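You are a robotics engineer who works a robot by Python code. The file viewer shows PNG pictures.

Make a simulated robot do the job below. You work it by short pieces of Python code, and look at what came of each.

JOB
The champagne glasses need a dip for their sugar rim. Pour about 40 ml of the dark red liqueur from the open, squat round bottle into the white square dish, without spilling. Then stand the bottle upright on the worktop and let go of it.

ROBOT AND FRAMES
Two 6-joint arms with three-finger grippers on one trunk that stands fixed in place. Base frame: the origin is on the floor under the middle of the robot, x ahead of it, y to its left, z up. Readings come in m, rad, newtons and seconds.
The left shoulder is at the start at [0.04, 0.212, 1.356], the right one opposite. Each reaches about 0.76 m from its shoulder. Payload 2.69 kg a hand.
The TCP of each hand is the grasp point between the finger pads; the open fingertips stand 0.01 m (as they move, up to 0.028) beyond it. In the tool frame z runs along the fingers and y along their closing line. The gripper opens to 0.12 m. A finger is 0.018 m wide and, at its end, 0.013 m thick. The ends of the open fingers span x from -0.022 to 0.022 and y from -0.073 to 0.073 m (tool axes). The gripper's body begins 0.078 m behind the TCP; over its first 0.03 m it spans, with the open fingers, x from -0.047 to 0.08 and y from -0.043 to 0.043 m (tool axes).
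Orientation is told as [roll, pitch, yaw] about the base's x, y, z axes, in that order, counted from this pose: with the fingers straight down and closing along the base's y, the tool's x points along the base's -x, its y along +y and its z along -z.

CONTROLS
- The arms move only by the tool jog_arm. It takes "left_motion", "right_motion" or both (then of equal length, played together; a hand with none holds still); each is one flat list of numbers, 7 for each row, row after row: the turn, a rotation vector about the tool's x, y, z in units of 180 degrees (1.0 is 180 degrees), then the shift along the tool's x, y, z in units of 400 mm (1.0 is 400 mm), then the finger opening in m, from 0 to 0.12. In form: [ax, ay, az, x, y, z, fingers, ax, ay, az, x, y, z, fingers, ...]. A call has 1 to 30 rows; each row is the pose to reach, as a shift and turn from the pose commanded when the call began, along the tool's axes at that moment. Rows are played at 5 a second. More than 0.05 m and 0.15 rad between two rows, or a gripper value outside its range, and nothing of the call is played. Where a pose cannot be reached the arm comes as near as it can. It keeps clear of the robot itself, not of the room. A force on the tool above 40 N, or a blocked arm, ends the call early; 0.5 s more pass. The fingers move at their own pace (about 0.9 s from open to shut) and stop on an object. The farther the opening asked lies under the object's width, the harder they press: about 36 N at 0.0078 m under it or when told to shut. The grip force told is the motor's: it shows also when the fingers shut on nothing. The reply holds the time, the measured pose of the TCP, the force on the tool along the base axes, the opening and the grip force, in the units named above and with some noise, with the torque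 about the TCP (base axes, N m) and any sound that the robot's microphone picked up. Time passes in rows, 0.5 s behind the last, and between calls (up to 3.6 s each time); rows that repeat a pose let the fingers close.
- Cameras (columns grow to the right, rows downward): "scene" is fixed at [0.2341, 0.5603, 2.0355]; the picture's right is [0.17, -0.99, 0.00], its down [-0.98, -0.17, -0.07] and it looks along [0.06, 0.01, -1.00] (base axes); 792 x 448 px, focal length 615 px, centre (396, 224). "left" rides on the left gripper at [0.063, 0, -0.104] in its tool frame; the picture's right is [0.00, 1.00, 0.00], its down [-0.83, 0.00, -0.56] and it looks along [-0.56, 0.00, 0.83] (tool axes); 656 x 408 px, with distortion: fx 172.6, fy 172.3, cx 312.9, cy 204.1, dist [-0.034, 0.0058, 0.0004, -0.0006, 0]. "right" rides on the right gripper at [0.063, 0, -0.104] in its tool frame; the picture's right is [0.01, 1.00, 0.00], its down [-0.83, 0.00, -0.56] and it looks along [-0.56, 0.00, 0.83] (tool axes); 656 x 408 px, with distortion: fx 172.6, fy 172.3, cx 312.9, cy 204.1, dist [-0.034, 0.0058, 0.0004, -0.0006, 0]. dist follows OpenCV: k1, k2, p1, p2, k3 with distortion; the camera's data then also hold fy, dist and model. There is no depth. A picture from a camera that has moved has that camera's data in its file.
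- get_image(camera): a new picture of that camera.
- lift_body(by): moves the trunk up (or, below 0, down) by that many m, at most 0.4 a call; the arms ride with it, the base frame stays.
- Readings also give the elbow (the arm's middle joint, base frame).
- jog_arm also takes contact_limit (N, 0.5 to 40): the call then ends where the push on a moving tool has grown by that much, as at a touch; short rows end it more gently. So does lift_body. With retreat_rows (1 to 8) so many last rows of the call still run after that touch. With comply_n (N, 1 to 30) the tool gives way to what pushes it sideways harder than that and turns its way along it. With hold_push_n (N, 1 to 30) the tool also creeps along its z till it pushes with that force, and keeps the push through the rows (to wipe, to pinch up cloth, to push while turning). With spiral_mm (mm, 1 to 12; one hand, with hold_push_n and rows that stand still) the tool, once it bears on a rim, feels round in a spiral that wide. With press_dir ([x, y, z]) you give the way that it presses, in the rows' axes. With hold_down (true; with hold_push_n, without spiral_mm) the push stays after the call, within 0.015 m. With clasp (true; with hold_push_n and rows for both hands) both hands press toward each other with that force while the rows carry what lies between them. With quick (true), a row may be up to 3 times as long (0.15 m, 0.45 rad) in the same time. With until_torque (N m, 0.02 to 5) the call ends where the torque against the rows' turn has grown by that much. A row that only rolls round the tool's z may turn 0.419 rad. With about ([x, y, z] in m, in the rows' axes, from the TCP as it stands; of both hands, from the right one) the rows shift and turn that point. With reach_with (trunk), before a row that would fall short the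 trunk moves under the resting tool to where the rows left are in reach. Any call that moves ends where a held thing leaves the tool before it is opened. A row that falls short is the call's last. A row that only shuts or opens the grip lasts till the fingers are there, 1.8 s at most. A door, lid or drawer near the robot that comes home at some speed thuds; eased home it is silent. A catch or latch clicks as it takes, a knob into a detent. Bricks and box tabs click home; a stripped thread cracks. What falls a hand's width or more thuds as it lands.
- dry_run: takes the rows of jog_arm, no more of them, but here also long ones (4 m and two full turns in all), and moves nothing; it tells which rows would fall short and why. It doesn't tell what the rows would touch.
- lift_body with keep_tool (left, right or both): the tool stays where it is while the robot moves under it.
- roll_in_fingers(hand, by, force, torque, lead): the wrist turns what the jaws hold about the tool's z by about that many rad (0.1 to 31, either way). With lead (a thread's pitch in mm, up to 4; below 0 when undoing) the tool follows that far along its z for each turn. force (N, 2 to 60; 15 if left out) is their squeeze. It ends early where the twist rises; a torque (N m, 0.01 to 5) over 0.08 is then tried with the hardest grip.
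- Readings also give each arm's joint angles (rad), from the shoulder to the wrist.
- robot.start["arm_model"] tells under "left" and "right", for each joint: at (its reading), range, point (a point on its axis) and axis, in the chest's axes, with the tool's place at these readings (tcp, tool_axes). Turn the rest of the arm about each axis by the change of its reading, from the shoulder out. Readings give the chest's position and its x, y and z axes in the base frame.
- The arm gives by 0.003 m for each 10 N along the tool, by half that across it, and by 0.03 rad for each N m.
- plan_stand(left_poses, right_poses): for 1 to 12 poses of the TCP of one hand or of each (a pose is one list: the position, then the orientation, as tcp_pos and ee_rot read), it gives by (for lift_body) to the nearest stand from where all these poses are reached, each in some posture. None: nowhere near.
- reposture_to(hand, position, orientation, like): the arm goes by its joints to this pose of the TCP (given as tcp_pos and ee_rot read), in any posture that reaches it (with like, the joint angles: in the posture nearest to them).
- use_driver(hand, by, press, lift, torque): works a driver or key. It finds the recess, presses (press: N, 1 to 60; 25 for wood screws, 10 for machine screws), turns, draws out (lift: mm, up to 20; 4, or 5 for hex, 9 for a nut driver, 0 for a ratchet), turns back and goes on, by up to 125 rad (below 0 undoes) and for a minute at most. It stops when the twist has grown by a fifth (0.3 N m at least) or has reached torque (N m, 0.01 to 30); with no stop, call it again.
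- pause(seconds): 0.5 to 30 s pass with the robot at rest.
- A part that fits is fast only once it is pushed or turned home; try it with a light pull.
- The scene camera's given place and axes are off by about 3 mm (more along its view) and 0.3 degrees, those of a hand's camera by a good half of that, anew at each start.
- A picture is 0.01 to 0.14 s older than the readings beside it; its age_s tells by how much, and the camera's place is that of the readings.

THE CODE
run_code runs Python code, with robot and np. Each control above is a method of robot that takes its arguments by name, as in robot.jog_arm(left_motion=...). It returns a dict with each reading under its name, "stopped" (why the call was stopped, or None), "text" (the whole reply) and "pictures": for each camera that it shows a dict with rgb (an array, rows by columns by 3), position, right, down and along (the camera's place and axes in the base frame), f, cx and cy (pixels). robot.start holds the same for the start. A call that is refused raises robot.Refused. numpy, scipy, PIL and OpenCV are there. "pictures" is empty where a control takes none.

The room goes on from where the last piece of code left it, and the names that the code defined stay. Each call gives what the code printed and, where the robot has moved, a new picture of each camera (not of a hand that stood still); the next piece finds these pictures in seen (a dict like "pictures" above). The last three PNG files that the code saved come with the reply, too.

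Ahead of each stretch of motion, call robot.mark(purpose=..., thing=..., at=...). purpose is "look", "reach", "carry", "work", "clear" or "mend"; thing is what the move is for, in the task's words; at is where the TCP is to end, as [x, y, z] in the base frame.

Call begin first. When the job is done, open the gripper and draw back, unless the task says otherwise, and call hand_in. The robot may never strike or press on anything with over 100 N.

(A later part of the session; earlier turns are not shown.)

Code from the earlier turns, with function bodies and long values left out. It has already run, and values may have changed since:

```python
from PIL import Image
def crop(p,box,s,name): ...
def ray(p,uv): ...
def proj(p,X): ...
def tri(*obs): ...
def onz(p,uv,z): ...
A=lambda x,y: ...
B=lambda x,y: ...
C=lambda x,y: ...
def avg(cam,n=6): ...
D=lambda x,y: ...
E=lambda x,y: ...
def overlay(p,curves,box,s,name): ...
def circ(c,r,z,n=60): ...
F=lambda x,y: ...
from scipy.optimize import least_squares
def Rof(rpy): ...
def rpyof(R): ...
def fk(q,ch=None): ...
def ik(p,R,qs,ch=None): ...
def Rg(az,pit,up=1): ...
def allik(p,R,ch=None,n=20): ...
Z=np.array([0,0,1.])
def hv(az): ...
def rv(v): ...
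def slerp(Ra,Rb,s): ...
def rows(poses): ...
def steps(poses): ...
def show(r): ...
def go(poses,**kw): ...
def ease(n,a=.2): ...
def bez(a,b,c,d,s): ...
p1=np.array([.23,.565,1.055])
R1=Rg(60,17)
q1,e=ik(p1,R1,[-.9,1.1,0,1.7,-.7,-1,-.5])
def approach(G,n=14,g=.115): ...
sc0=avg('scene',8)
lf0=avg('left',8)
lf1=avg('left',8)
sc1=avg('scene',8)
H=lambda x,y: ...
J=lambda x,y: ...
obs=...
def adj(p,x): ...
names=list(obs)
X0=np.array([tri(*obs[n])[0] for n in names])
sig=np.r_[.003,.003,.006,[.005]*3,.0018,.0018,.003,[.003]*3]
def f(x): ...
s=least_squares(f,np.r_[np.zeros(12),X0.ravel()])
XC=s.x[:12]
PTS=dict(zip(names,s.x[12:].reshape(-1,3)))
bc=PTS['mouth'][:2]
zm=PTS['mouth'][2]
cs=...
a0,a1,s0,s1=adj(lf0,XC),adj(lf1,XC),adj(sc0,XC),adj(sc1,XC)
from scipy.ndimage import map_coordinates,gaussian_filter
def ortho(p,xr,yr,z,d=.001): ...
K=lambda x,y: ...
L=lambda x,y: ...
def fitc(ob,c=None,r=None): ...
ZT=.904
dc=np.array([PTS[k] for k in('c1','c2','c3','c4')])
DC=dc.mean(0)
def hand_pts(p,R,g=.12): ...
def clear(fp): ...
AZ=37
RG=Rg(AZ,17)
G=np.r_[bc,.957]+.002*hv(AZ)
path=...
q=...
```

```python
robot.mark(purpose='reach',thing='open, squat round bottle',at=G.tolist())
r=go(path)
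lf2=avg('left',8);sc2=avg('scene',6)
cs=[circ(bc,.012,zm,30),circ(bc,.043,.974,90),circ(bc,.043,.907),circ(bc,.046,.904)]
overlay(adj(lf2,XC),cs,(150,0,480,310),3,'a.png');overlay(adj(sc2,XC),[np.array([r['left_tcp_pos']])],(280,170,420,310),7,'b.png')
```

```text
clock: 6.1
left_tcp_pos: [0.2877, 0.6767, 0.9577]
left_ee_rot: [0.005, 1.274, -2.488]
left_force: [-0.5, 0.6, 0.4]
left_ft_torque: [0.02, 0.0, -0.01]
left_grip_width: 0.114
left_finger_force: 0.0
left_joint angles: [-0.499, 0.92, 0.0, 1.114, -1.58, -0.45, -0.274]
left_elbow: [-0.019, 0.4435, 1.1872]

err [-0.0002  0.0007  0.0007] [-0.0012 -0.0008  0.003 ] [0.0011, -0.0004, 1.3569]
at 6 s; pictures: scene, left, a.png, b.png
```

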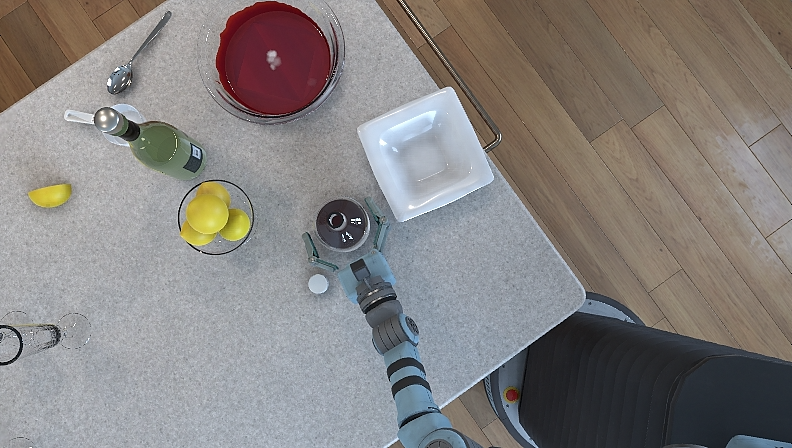

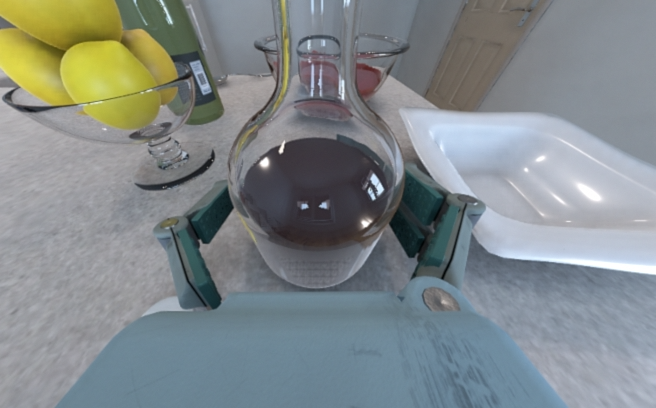

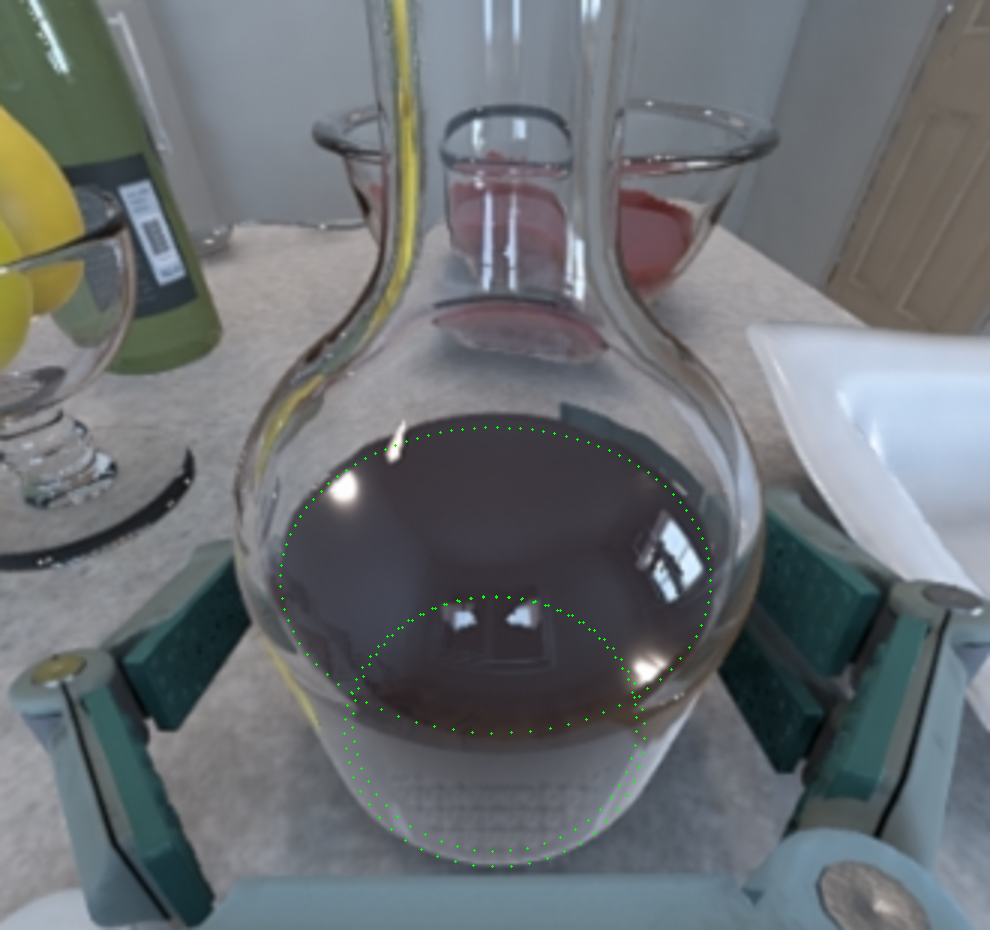

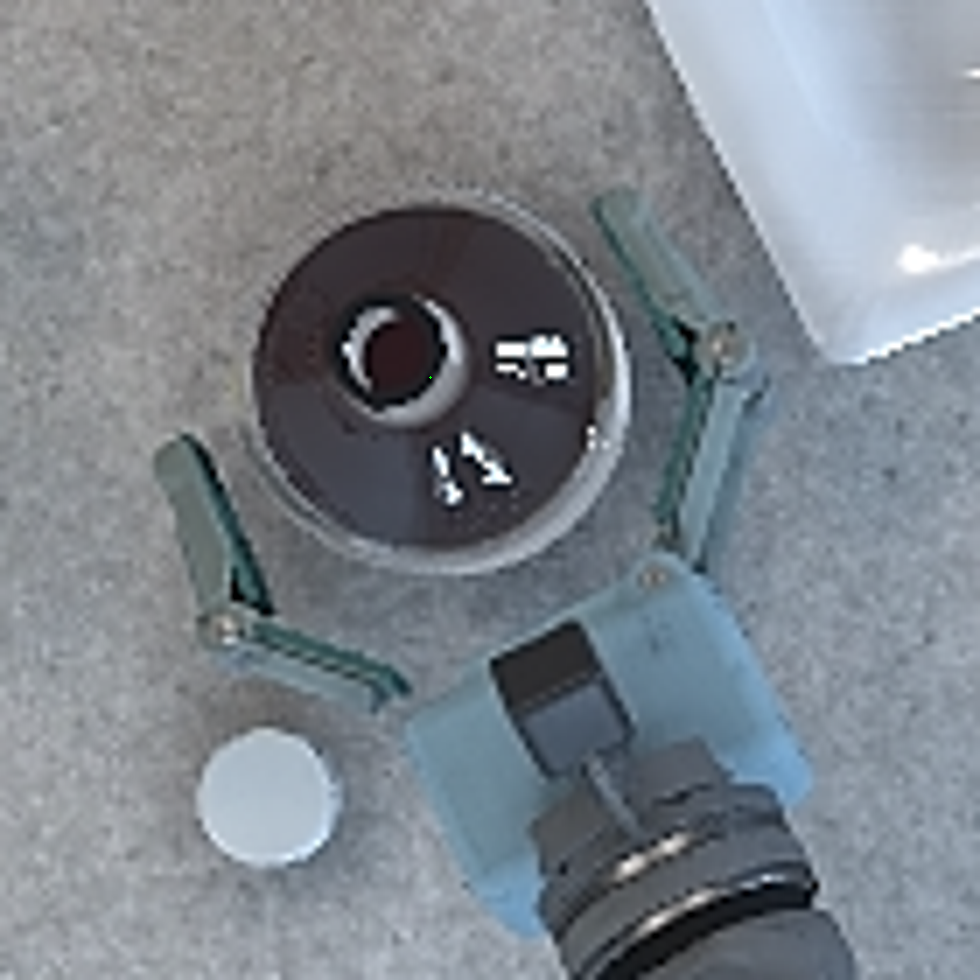

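```python
GW=.078
r=go([(G,RG,GW)])
rG=r
lf3=avg('left',10);sc3=avg('scene',6)
crop(lf3,(200,0,430,310),4,'a.png');crop(lf3,(380,80,656,300),4,'b.png');crop(sc3,(280,170,420,310),7,'c.png')
```

```text
clock: 6.9
left_tcp_pos: [0.2882, 0.6768, 0.9578]
left_ee_rot: [0.007, 1.274, -2.487]
left_force: [0.7, 0.1, 1.7]
left_mean force: [0.22, -0.39, 0.49]
left_ft_torque: [-0.13, 0.0, -0.09]
left_grip_width: 0.0935
left_finger_force: 36.1
left_joint angles: [-0.496, 0.92, 0.0, 1.112, -1.583, -0.45, -0.272]
left_elbow: [-0.0198, 0.4447, 1.1865]

err [0.0003 0.0008 0.0008] [-0.0017 -0.0012  0.0021] [0.0012, -0.0006, 1.3569]
at 7 s; pictures: scene, left, a.png, b.png, c.png
```

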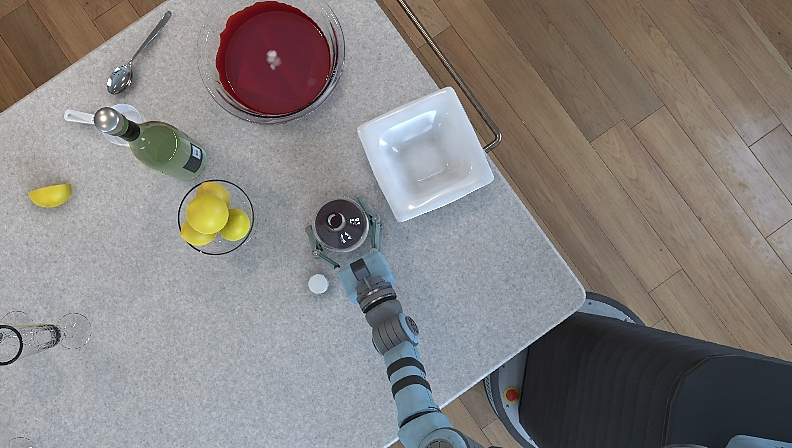

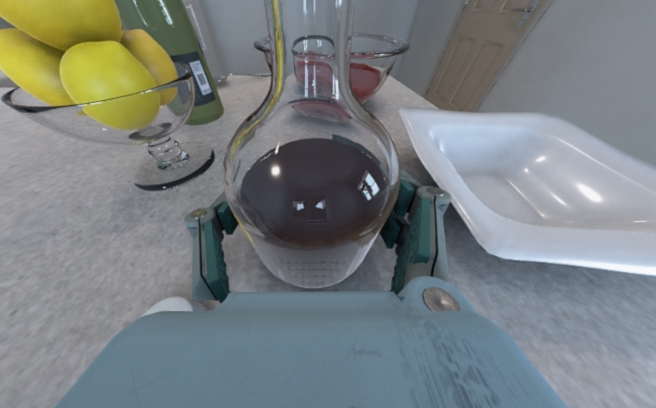

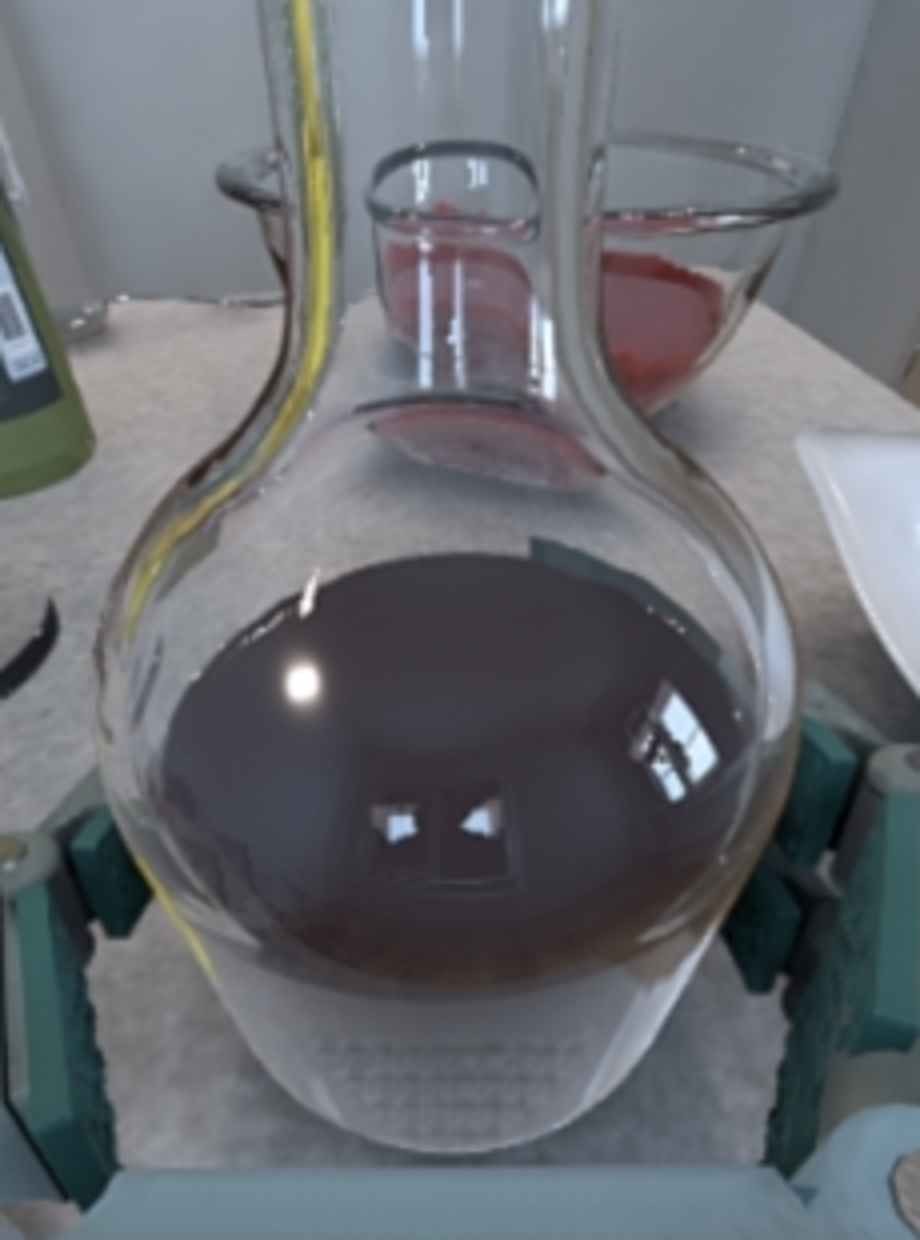

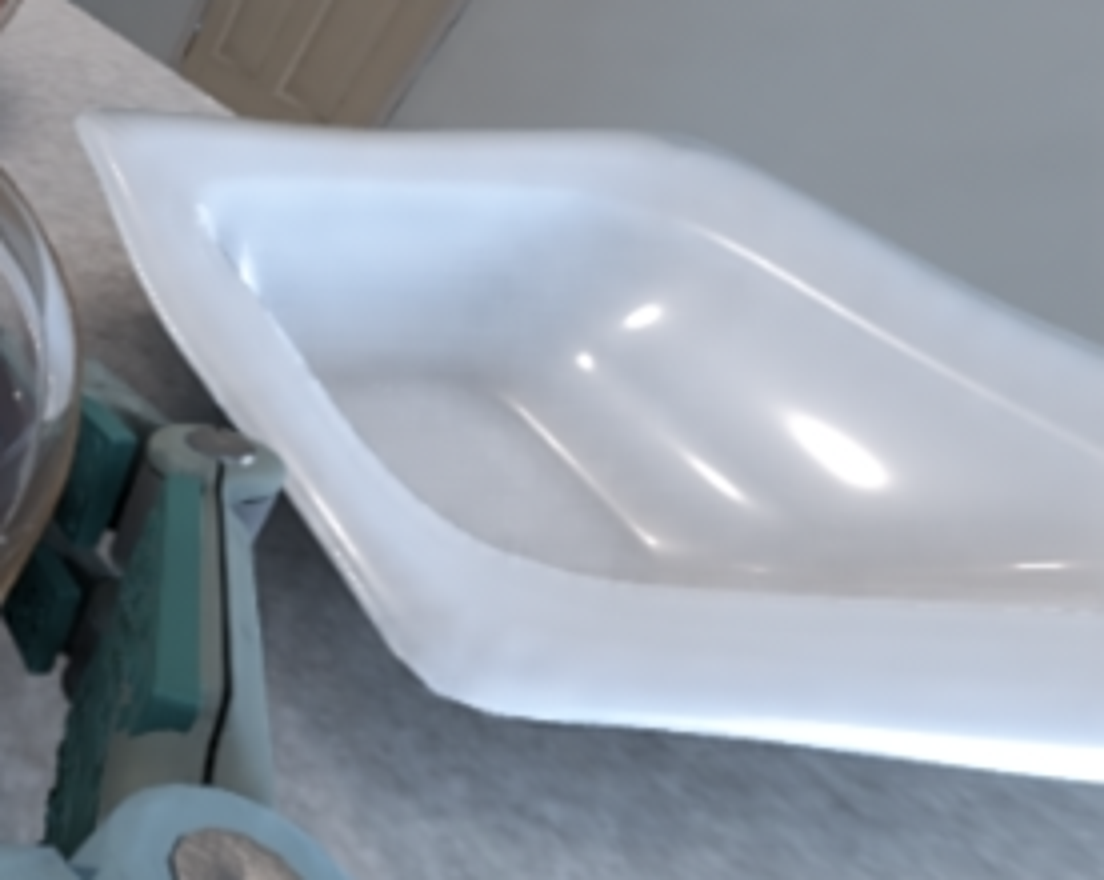

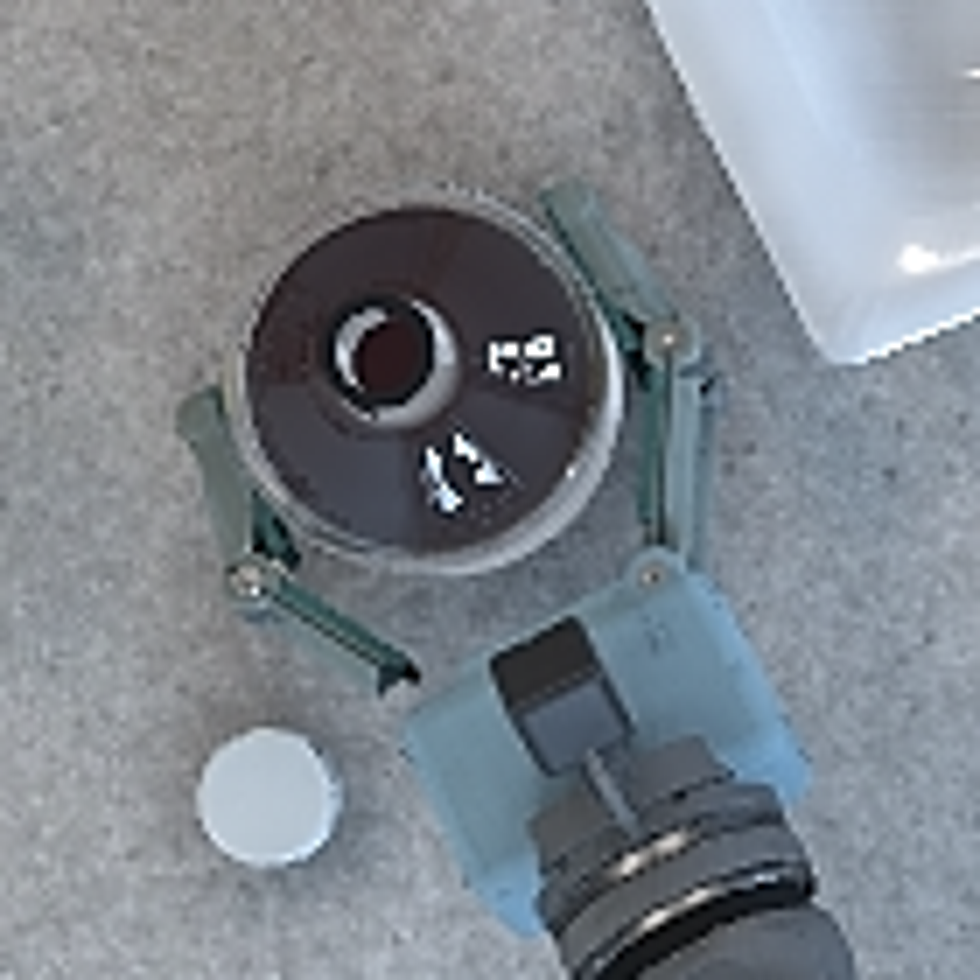

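```python
a3=adj(lf3,XC);a2=adj(lf2,XC)
N=lambda x,y:(200+x/4-.5,y/4-.5)
left=[(258,0),(268,100),(279,200),(287,280),(283,340),(265,390),(232,432),(185,475),(150,520),(120,575),(101,625),(94,680),(98,750),(110,810),(135,865),(175,920),(215,985),(250,1050)]
right=[(622,0),(614,100),(603,220),(599,280),(603,340),(622,392),(660,438),(705,475),(745,525),(775,580),(795,630),(802,690),(798,750),(782,815),(755,872),(718,932),(685,990),(650,1050)]
zs=np.arange(.905,1.066,.004)
def prof(p,pts,c):return np.array([min(np.linalg.norm(onz(p,N(*q),z)[:2]-c) for q in pts) for z in zs])
c3=bc+.001*hv(AZ+90)[:2]
pl,pr=prof(a3,left,c3),prof(a3,right,c3)
for z,a,b in zip(zs,pl,pr):print(round(z,3),round(a,4),round(b,4),round((a+b)/2,4))
print(a3['position'])
for z in(.972,.974,.976,.978):print(z,[round(float(np.linalg.norm(onz(a3,N(*q),z)[:2]-c3)),4) for q in[(450,553),(450,1000),(163,770),(745,770),(320,582),(590,582)]])
```

```text
0.905 0.0497 0.0483 0.049
0.909 0.0495 0.0482 0.0488
0.913 0.0493 0.0481 0.0487
0.917 0.0492 0.0481 0.0486
0.921 0.0492 0.0482 0.0487
0.925 0.0492 0.0483 0.0488
0.929 0.0493 0.0485 0.0489
0.933 0.049 0.0483 0.0486
0.937 0.0487 0.0481 0.0484
0.941 0.0485 0.048 0.0482
0.945 0.0484 0.048 0.0482
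0.949 0.0484 0.0482 0.0483
0.953 0.0486 0.0481 0.0484
0.957 0.0488 0.0479 0.0484
0.961 0.0485 0.0479 0.0482
0.965 0.0484 0.048 0.0482
0.969 0.0484 0.0483 0.0484
0.973 0.0487 0.0481 0.0484
0.977 0.049 0.0481 0.0486
0.981 0.0489 0.0478 0.0483
0.985 0.0481 0.0471 0.0476
0.989 0.0469 0.0462 0.0466
0.993 0.0455 0.0446 0.0451
0.997 0.0438 0.0427 0.0432
1.001 0.0409 0.0395 0.0402
1.005 0.0376 0.0361 0.0368
1.009 0.0334 0.0318 0.0326
1.013 0.0281 0.0259 0.027
1.017 0.0232 0.0221 0.0227
1.021 0.0189 0.0175 0.0182
1.025 0.0166 0.0152 0.0159
1.029 0.0169 0.0155 0.0162
1.033 0.0182 0.0176 0.0179
1.037 0.0153 0.0193 0.0173
1.041 0.0256 0.023 0.0243
1.045 0.0458 0.0464 0.0461
1.049 0.0793 0.0792 0.0793
1.053 0.0808 0.0808 0.0808
1.057 0.0823 0.0823 0.0823
1.061 0.0839 0.0838 0.0838
1.065 0.0854 0.0853 0.0854
[0.2233 0.6279 1.0471]
0.972 [0.0534, 0.0445, 0.0441, 0.0445, 0.0501, 0.0503]
0.974 [0.0498, 0.0454, 0.0433, 0.0438, 0.047, 0.0472]
0.976 [0.0463, 0.0463, 0.0427, 0.0431, 0.0439, 0.0441]
0.978 [0.0428, 0.0472, 0.0421, 0.0426, 0.0408, 0.0411]
at 7 s; pictures: none, as the robot has not moved
```

```python
OZ=np.array([.904,.981,.985,.989,.993,.997,1.001,1.005,1.009,1.013,1.017,1.021,1.025,1.03,1.068])-.904
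OR=np.array([.0478,.0478,.0472,.0462,.0447,.0427,.0398,.0364,.0322,.0268,.0222,.018,.0155,.0145,.0125])
IZ=np.array([.907,.980,.984,.988,.992,.9955,.999,1.003,1.007,1.011,1.015,1.019,1.024,1.03,1.068])-.904
IR=np.array([.0448,.0448,.0443,.0434,.042,.0402,.0375,.0342,.0302,.025,.0202,.0158,.0128,.0115,.0095])
hh=np.linspace(IZ[0],IZ[-1],800);rr=np.interp(hh,IZ,IR);dh=hh[1]-hh[0];HB=.164
def Vt(th,head=0):
    t=np.radians(th);u=((hh-HB)*np.cos(t)+.0095*np.sin(t)-head)/np.sin(t);a=np.clip(u/rr,-1,1)
    return (rr**2*(np.arccos(a)-a*np.sqrt(1-a*a))).sum()*dh*1e6
V0=(np.pi*rr**2)[hh<.975-.904].sum()*dh*1e6;print(V0,(np.pi*rr**2).sum()*dh*1e6)
for th in range(62,86,1):print(th,round(Vt(th)),round(Vt(th,.002)),round(Vt(th,.004)))
bb=RG.T@(np.r_[c3,.904]-G) # bottle base in tool
UP=RG.T@Z;RT=RG.T@hv(AZ-90)
lipT=bb+UP*HB+RT*.0125
botT=np.array([bb+UP*z+r*(np.cos(a)*RT+np.sin(a)*np.cross(UP,RT)) for z,r in list(zip(OZ,OR))+[(.02,.048),(.04,.048),(.06,.048)] for a in np.linspace(0,2*np.pi,16,endpoint=False)])
PAZ=34
def pourpose(lip,th,az=PAZ):
    R=rv(hv(az)*np.radians(th))@Rg(az,17);return lip-R@lipT,R
def clr(p,R):return clear(p+botT@R.T)[1:],clear(hand_pts(p,R,.094))[1:]
for off in(.01,.02):
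  for lz in(1.02,1.03,1.04,1.05):
    lip=np.r_[DC[:2],lz]+off*hv(PAZ+90)
    for th in(68,73,78):
        p,R=pourpose(lip,th);print(off,lz,th,clr(p,R),ik(p,R,[-.3,.8,0,1.4,-.9,-.9,-2.5])[0].round(2))
```

```text
429.4392124365719 636.7028449794873
62 619 625 629
63 615 621 627
64 610 617 624
65 604 612 620
66 597 607 615
67 590 600 610
68 581 593 603
69 572 584 596
70 561 575 587
71 549 564 578
72 535 552 567
73 520 538 554
74 505 523 540
75 489 507 525
76 472 491 509
77 455 474 493
78 437 457 476
79 420 440 459
80 402 422 442
81 384 404 424
82 366 386 406
83 348 368 389
84 330 350 370
85 312 332 352
0.01 1.02 68 (array([0.    , 0.0218]), array([0.    , 0.0176])) [-0.14  0.71  0.    1.16 -1.22 -0.64 -2.16]
0.01 1.02 73 (array([0.    , 0.0343]), array([0.    , 0.0258])) [-0.16  0.73  0.    1.18 -1.21 -0.67 -2.25]
0.01 1.02 78 (array([0.0034, 0.0474]), array([0.    , 0.0347])) [-0.17  0.74  0.    1.21 -1.21 -0.7  -2.33]
0.01 1.03 68 (array([0.    , 0.0318]), array([0.    , 0.0276])) [-0.17  0.74  0.    1.22 -1.14 -0.67 -2.21]
0.01 1.03 73 (array([0.0053, 0.0443]), array([0.    , 0.0358])) [-0.18  0.75  0.    1.24 -1.14 -0.69 -2.3 ]
0.01 1.03 78 (array([0.0134, 0.0574]), array([0.    , 0.0447])) [-0.19  0.76  0.    1.26 -1.14 -0.72 -2.38]
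0.01 1.04 68 (array([0.0041, 0.0418]), array([0.    , 0.0376])) [-0.2   0.77  0.    1.27 -1.08 -0.69 -2.26]
0.01 1.04 73 (array([0.0127, 0.0543]), array([0.    , 0.0458])) [-0.21  0.78  0.    1.29 -1.08 -0.72 -2.34]
0.01 1.04 78 (array([0.0222, 0.0674]), array([0.0012, 0.0547])) [-0.22  0.79  0.    1.31 -1.08 -0.74 -2.42]
0.01 1.05 68 (array([0.0141, 0.0518]), array([0.    , 0.0476])) [-0.22  0.8   0.    1.32 -1.02 -0.71 -2.3 ]
0.01 1.05 73 (array([0.0222, 0.0643]), array([0.002 , 0.0558])) [-0.23  0.81  0.    1.34 -1.02 -0.74 -2.37]
0.01 1.05 78 (array([0.0314, 0.0774]), array([0.0092, 0.0647])) [-0.24  0.82  0.    1.36 -1.02 -0.77 -2.45]
0.02 1.02 68 (array([0.    , 0.0218]), array([0.    , 0.0176])) [-0.15  0.73  0.    1.14 -1.24 -0.63 -2.12]
0.02 1.02 73 (array([0.    , 0.0343]), array([0.    , 0.0258])) [-0.17  0.74  0.    1.16 -1.23 -0.66 -2.2 ]
0.02 1.02 78 (array([0.0048, 0.0474]), array([0.    , 0.0347])) [-0.18  0.75  0.    1.19 -1.22 -0.69 -2.29]
0.02 1.03 68 (array([0.0007, 0.0318]), array([0.    , 0.0276])) [-0.18  0.76  0.    1.2  -1.16 -0.65 -2.17]
0.02 1.03 73 (array([0.0068, 0.0443]), array([0.    , 0.0358])) [-0.19  0.77  0.    1.22 -1.16 -0.68 -2.25]
0.02 1.03 78 (array([0.0139, 0.0574]), array([0.    , 0.0447])) [-0.21  0.78  0.    1.24 -1.15 -0.71 -2.33]
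0.02 1.04 68 (array([0.01  , 0.0418]), array([0.    , 0.0376])) [-0.21  0.79  0.    1.25 -1.09 -0.68 -2.22]
0.02 1.04 73 (array([0.0168, 0.0543]), array([0.    , 0.0458])) [-0.22  0.8   0.    1.27 -1.09 -0.71 -2.3 ]
0.02 1.04 78 (array([0.0237, 0.0674]), array([0.0035, 0.0547])) [-0.23  0.81  0.    1.29 -1.09 -0.73 -2.37]
0.02 1.05 68 (array([0.0168, 0.0518]), array([0.    , 0.0476])) [-0.24  0.82  0.    1.3  -1.03 -0.7  -2.25]
0.02 1.05 73 (array([0.0264, 0.0643]), array([0.0046, 0.0558])) [-0.25  0.83  0.    1.32 -1.03 -0.73 -2.33]
0.02 1.05 78 (array([0.0336, 0.0774]), array([0.0135, 0.0647])) [-0.26  0.84  0.    1.34 -1.03 -0.76 -2.41]
at 7 s; pictures: none, as the robot has not moved
```

```python
O=lambda x,y:(380+x/4-.5,80+y/4-.5)
for z in(.955,.96,.965):
    print(z,[(round(float((onz(a3,O(*q),z)-DC)@hv(34)),3),round(float((onz(a3,O(*q),z)-DC)@hv(124)),4)) for q in[(140,280),(225,415),(330,560)]],[(round(float((onz(s0,A(*q),z)-DC)@hv(34)),3),round(float((onz(s0,A(*q),z)-DC)@hv(124)),4)) for q in[(302,335),(343,425),(385,513)]])
def smooth(x):x=np.clip(x,0,1);return x*x*(3-2*x)
def lipat(th):return np.r_[DC[:2],1.048+max(0,78-th)*.0018]+.016*hv(PAZ+90)
pE,RE=pourpose(lipat(72),72)
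path=[];n=26
for i in range(1,n+1):
    t=i/n;s=smooth(t/.9);u=smooth((t-.15)/.85);az=AZ+(PAZ-AZ)*s
    path.append((bez(G,G+.095*Z,pE+.02*Z-.03*hv(-17),pE,s),rv(hv(az)*np.radians(72*u))@Rg(az,17),GW))
q=np.array(rG['left_joint angles'])
for p,R,g in path:
    q,e=ik(p,R,q);print(p,round(np.degrees(np.arccos(min(1,(R@UP)[2])))),q.round(2),round(e,4),clr(p,R))
print(steps(path),robot.dry_run(left_motion=rows(path))['text'])
```

```text
0.955 [(0.014, 0.0937), (-0.032, 0.0919), (-0.065, 0.0879)] [(0.046, 0.0964), (0.001, 0.0962), (-0.042, 0.0953)]
0.96 [(0.006, 0.0985), (-0.037, 0.0967), (-0.069, 0.093)] [(0.045, 0.0965), (0.001, 0.0964), (-0.043, 0.0954)]
0.965 [(-0.002, 0.1032), (-0.042, 0.1016), (-0.073, 0.0981)] [(0.044, 0.0966), (-0.0, 0.0965), (-0.043, 0.0956)]
[0.2879 0.676  0.9585] 0 [-0.5   0.93  0.    1.12 -1.58 -0.45 -0.27] 0.0 (array([0.0443, 0.0015]), array([0.0201, 0.0294]))
[0.2879 0.676  0.9628] 0 [-0.53  0.94  0.    1.14 -1.53 -0.46 -0.3 ] 0.0 (array([0.0443, 0.0058]), array([0.0201, 0.0336]))
[0.2882 0.676  0.9693] 0 [-0.56  0.97  0.    1.18 -1.47 -0.47 -0.33] 0.0 (array([0.0441, 0.0123]), array([0.02  , 0.0402]))
[0.2887 0.6758 0.9775] 0 [-0.6   1.    0.    1.22 -1.39 -0.5  -0.37] 0.0 (array([0.0437, 0.0205]), array([0.0201, 0.0484]))
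[0.2898 0.6756 0.9868] 1 [-0.64  1.04  0.    1.27 -1.31 -0.52 -0.41] 0.0 (array([0.0432, 0.0294]), array([0.023 , 0.0571]))
[0.2915 0.6752 0.9966] 2 [-0.69  1.09  0.    1.32 -1.22 -0.56 -0.48] 0.0 (array([0.0427, 0.0381]), array([0.0277, 0.0655]))
[0.294  0.6746 1.0062] 4 [-0.74  1.14  0.    1.37 -1.12 -0.6  -0.55] 0.0 (array([0.0425, 0.0462]), array([0.0318, 0.0731]))
[0.2974 0.6738 1.0154] 7 [-0.78  1.19  0.    1.41 -1.04 -0.65 -0.63] 0.0 (array([0.0433, 0.0534]), array([0.034 , 0.0796]))
[0.3015 0.6729 1.0236] 10 [-0.81  1.23  0.    1.45 -0.96 -0.69 -0.72] 0.0 (array([0.0439, 0.0594]), array([0.0362, 0.0847]))
[0.3064 0.6717 1.0306] 13 [-0.82  1.26  0.    1.49 -0.89 -0.73 -0.82] 0.0 (array([0.0443, 0.0642]), array([0.0378, 0.0882]))
[0.312  0.6704 1.0362] 18 [-0.81  1.28  0.    1.51 -0.83 -0.75 -0.94] 0.0 (array([0.0451, 0.0676]), array([0.0384, 0.0902]))
[0.3181 0.6689 1.0405] 22 [-0.78  1.27  0.    1.53 -0.78 -0.77 -1.09] 0.0 (array([0.046 , 0.0698]), array([0.0381, 0.0907]))
[0.3244 0.6673 1.0433] 27 [-0.73  1.24  0.    1.54 -0.74 -0.77 -1.25] 0.0 (array([0.0464, 0.071 ]), array([0.0369, 0.09  ]))
[0.3308 0.6657 1.0448] 31 [-0.66  1.2   0.    1.54 -0.72 -0.77 -1.42] 0.0 (array([0.0456, 0.0712]), array([0.035 , 0.0881]))
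[0.3371 0.6641 1.0453] 36 [-0.59  1.15  0.    1.53 -0.71 -0.77 -1.59] 0.0 (array([0.0445, 0.0709]), array([0.0328, 0.0855]))
[0.3431 0.6625 1.0448] 41 [-0.53  1.1   0.    1.52 -0.71 -0.76 -1.74] 0.0 (array([0.0435, 0.0701]), array([0.0285, 0.0824]))
[0.3486 0.6611 1.0437] 46 [-0.47  1.05  0.    1.51 -0.73 -0.76 -1.88] 0.0 (array([0.0427, 0.0692]), array([0.0238, 0.0791]))
[0.3535 0.6597 1.0421] 51 [-0.42  1.01  0.    1.48 -0.76 -0.76 -2.  ] 0.0 (array([0.0398, 0.0683]), array([0.0194, 0.0758]))
[0.3576 0.6586 1.0403] 55 [-0.37  0.96  0.    1.46 -0.79 -0.75 -2.09] 0.0 (array([0.0373, 0.0676]), array([0.0156, 0.0728]))
[0.3609 0.6576 1.0386] 59 [-0.34  0.93  0.    1.44 -0.83 -0.75 -2.17] 0.0 (array([0.0354, 0.0672]), array([0.0131, 0.0703]))
[0.3635 0.6569 1.0371] 63 [-0.31  0.9   0.    1.42 -0.87 -0.75 -2.23] 0.0 (array([0.0344, 0.0672]), array([0.0123, 0.0676]))
[0.3652 0.6564 1.036 ] 66 [-0.29  0.88  0.    1.4  -0.9  -0.75 -2.28] 0.0 (array([0.0326, 0.0676]), array([0.0131, 0.0653]))
[0.366  0.6561 1.0355] 68 [-0.27  0.86  0.    1.38 -0.93 -0.75 -2.32] 0.0 (array([0.0313, 0.0685]), array([0.0117, 0.0639]))
[0.3661 0.6561 1.0354] 70 [-0.27  0.85  0.    1.38 -0.96 -0.75 -2.34] 0.0 (array([0.0308, 0.0695]), array([0.0104, 0.0633]))
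[0.3661 0.6561 1.0354] 72 [-0.26  0.85  0.    1.37 -0.97 -0.75 -2.35] 0.0 (array([0.0306, 0.0703]), array([0.0097, 0.063 ]))
[0.3661 0.6561 1.0354] 72 [-0.26  0.85  0.    1.37 -0.97 -0.75 -2.36] 0.0 (array([0.0306, 0.0705]), array([0.0094, 0.0629]))
(np.float64(0.010017916832921307), 0.08515114388612433) every row is in reach
at 7 s; pictures: scene
```

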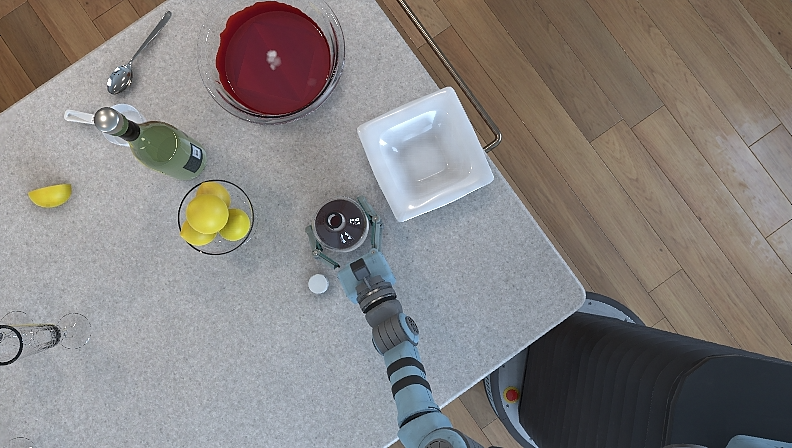

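```python
carry=path
robot.mark(purpose='carry',thing='open, squat round bottle',at=pE.tolist())
r=go(path)
w0=robot.pause(seconds=3);print(w0['text'].split('right_tcp')[0], w0.get('right_mean force'))
lf4=avg('left',10);sc4=avg('scene',6)
crop(lf4,(190,0,560,310),3,'a.png');crop(sc4,(300,70,510,270),5,'b.png')
```

```text
clock: 13.2
left_tcp_pos: [0.3657, 0.6559, 1.0337]
left_ee_rot: [-1.474, 0.304, 2.478]
left_force: [0.0, 1.0, -7.3]
left_ft_torque: [0.04, -0.04, -0.03]
left_grip_width: 0.0935
left_finger_force: 35.9
left_joint angles: [-0.269, 0.852, 0.0, 1.386, -0.958, -0.763, -2.367]
left_elbow: [0.016, 0.4358, 1.1641]

err [-0.0004 -0.0002 -0.0017] [-0.004  -0.0019  0.0021] [0.0009, 0.0031, 1.3574]
clock: 16.2
left_tcp_pos: [0.3659, 0.6559, 1.0337]
left_ee_rot: [-1.476, 0.304, 2.478]
left_force: [1.2, -0.4, -6.9]
left_mean force: [0.06, -0.04, -6.97]
left_ft_torque: [0.04, 0.03, 0.0]
left_grip_width: 0.0935
left_finger_force: 35.4
left_joint angles: [-0.267, 0.852, 0.0, 1.386, -0.96, -0.763, -2.367]
left_elbow: [0.016, 0.4358, 1.1641]
 [-0.02, -0.03, 0.0]
at 16 s; pictures: scene, left, a.png, b.png
```

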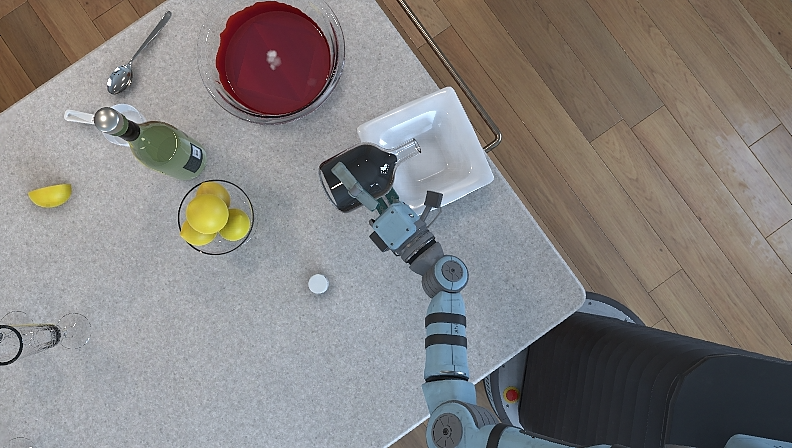

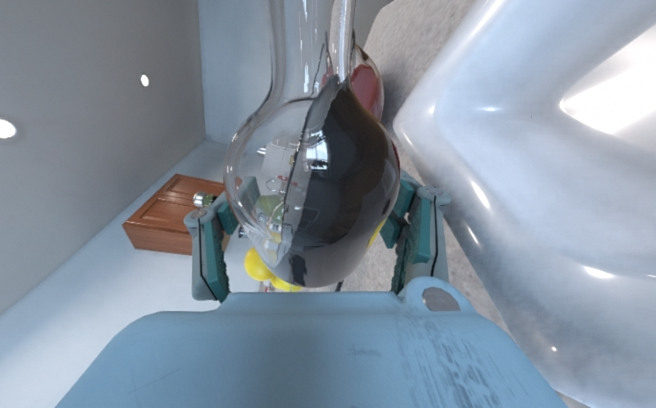

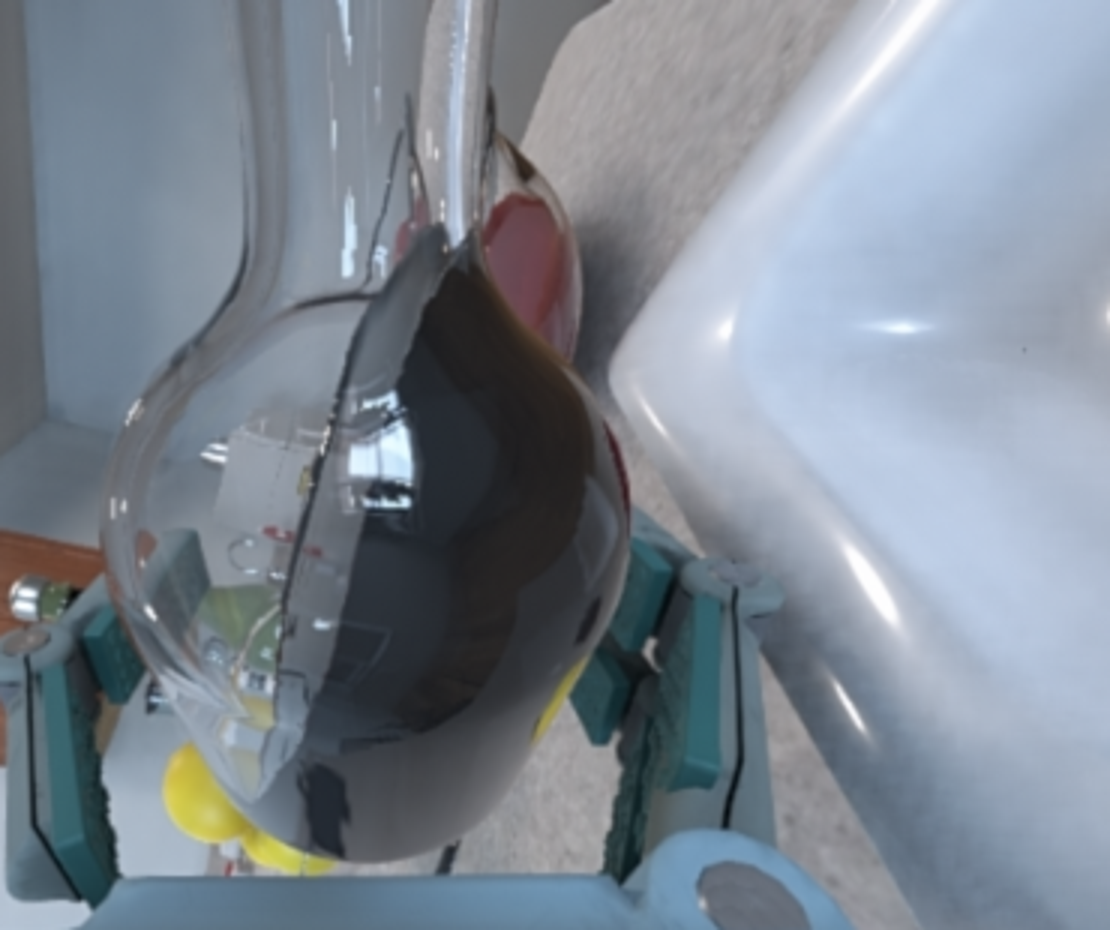

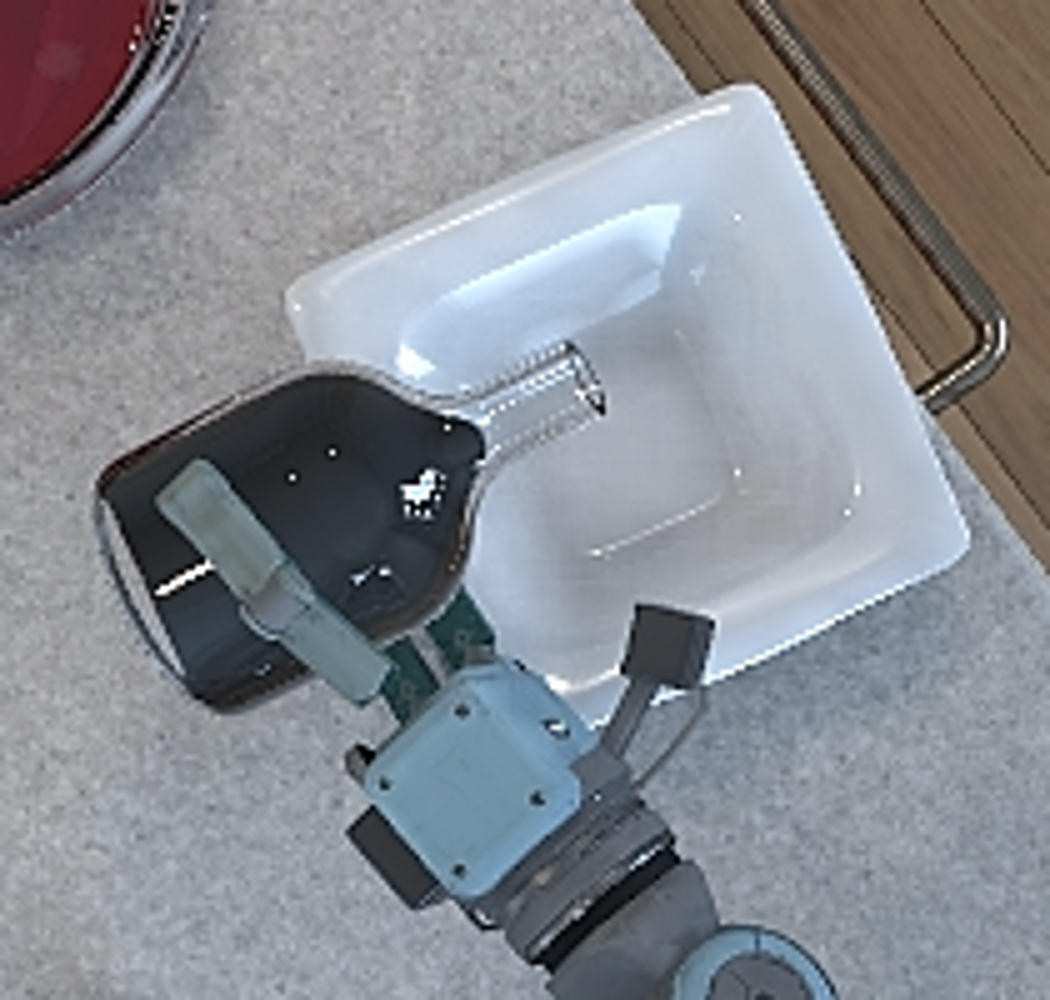

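```python
def Rcam(p):return np.stack([p['right'],p['down'],p['along']],1)
def bframe(p):
    # bottle base, axis in base frame, from the hand camera pose (bottle rigid to camera)
    Rr=Rcam(p)@np.linalg.inv(Rcam(a3));ax=Rr@Z
    return p['position']+Rr@(np.r_[c3,.904]-a3['position']),ax/np.linalg.norm(ax)
def vol(b,ax,zl):
    st=np.sqrt(1-ax[2]**2);a=np.clip((b[2]+hh*ax[2]-zl)/st/rr,-1,1)
    return (rr**2*(np.arccos(a)-a*np.sqrt(1-a*a))).sum()*dh*1e6
def contour(b,ax,zl,k=12):
    e2=np.cross(Z,ax);e2/=np.linalg.norm(e2);e1=np.cross(ax,e2)
    h,r_=hh[::k],rr[::k];u=(zl-b[2]-h*ax[2])/e1[2];m=np.abs(u)<r_;h,r_,u=h[m],r_[m],u[m];v=np.sqrt(r_**2-u**2)
    c=b+np.outer(h,ax)+np.outer(u,e1);return c-np.outer(v,e2),c+np.outer(v,e2),h
from scipy.optimize import brentq
a4=adj(lf4,XC);b,ax=bframe(a4);print(b,ax,np.degrees(np.arccos(ax[2])))
zl=brentq(lambda z:vol(b,ax,z)-V0,.9,1.2);lipz=b[2]+HB*ax[2]-.0095*np.sqrt(1-ax[2]**2);print(zl,lipz,a4['position'])
n_,f_,h_=contour(b,ax,zl)
e2=np.cross(Z,ax);e2/=np.linalg.norm(e2);e1=np.cross(ax,e2);t=np.linspace(0,6.28,30)
ring=b+HB*ax+.0125*(np.outer(np.cos(t),e1)+np.outer(np.sin(t),e2))
overlay(a4,[n_,f_],(215,40,415,300),4.5,'a.png');overlay(adj(sc4,XC),[n_,f_,ring,np.array([np.r_[DC[:2],1.07],np.r_[DC[:2],.91]])],(310,120,450,220),8,'b.png')
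print(onz(adj(sc4,XC),(300+587/5-.5,70+378/5-.5),(b+HB*ax)[2]),b+HB*ax,DC)
im=np.concatenate([lf3['rgb'][:300,210:420],lf4['rgb'][:300,210:420]],1);Image.fromarray(im).resize((1260,900),Image.BICUBIC).save('c.png')
```

```text
[0.337  0.6969 1.0188] [ 0.5327 -0.7875  0.3101] 71.93362160243136
1.0487407658999015 1.0606767090292424 [0.3483 0.5401 1.0628]
[0.4258 0.5675 1.0697] [0.4244 0.5678 1.0697] [0.4344 0.5512 0.9607]
at 16 s; pictures: a.png, b.png, c.png
```

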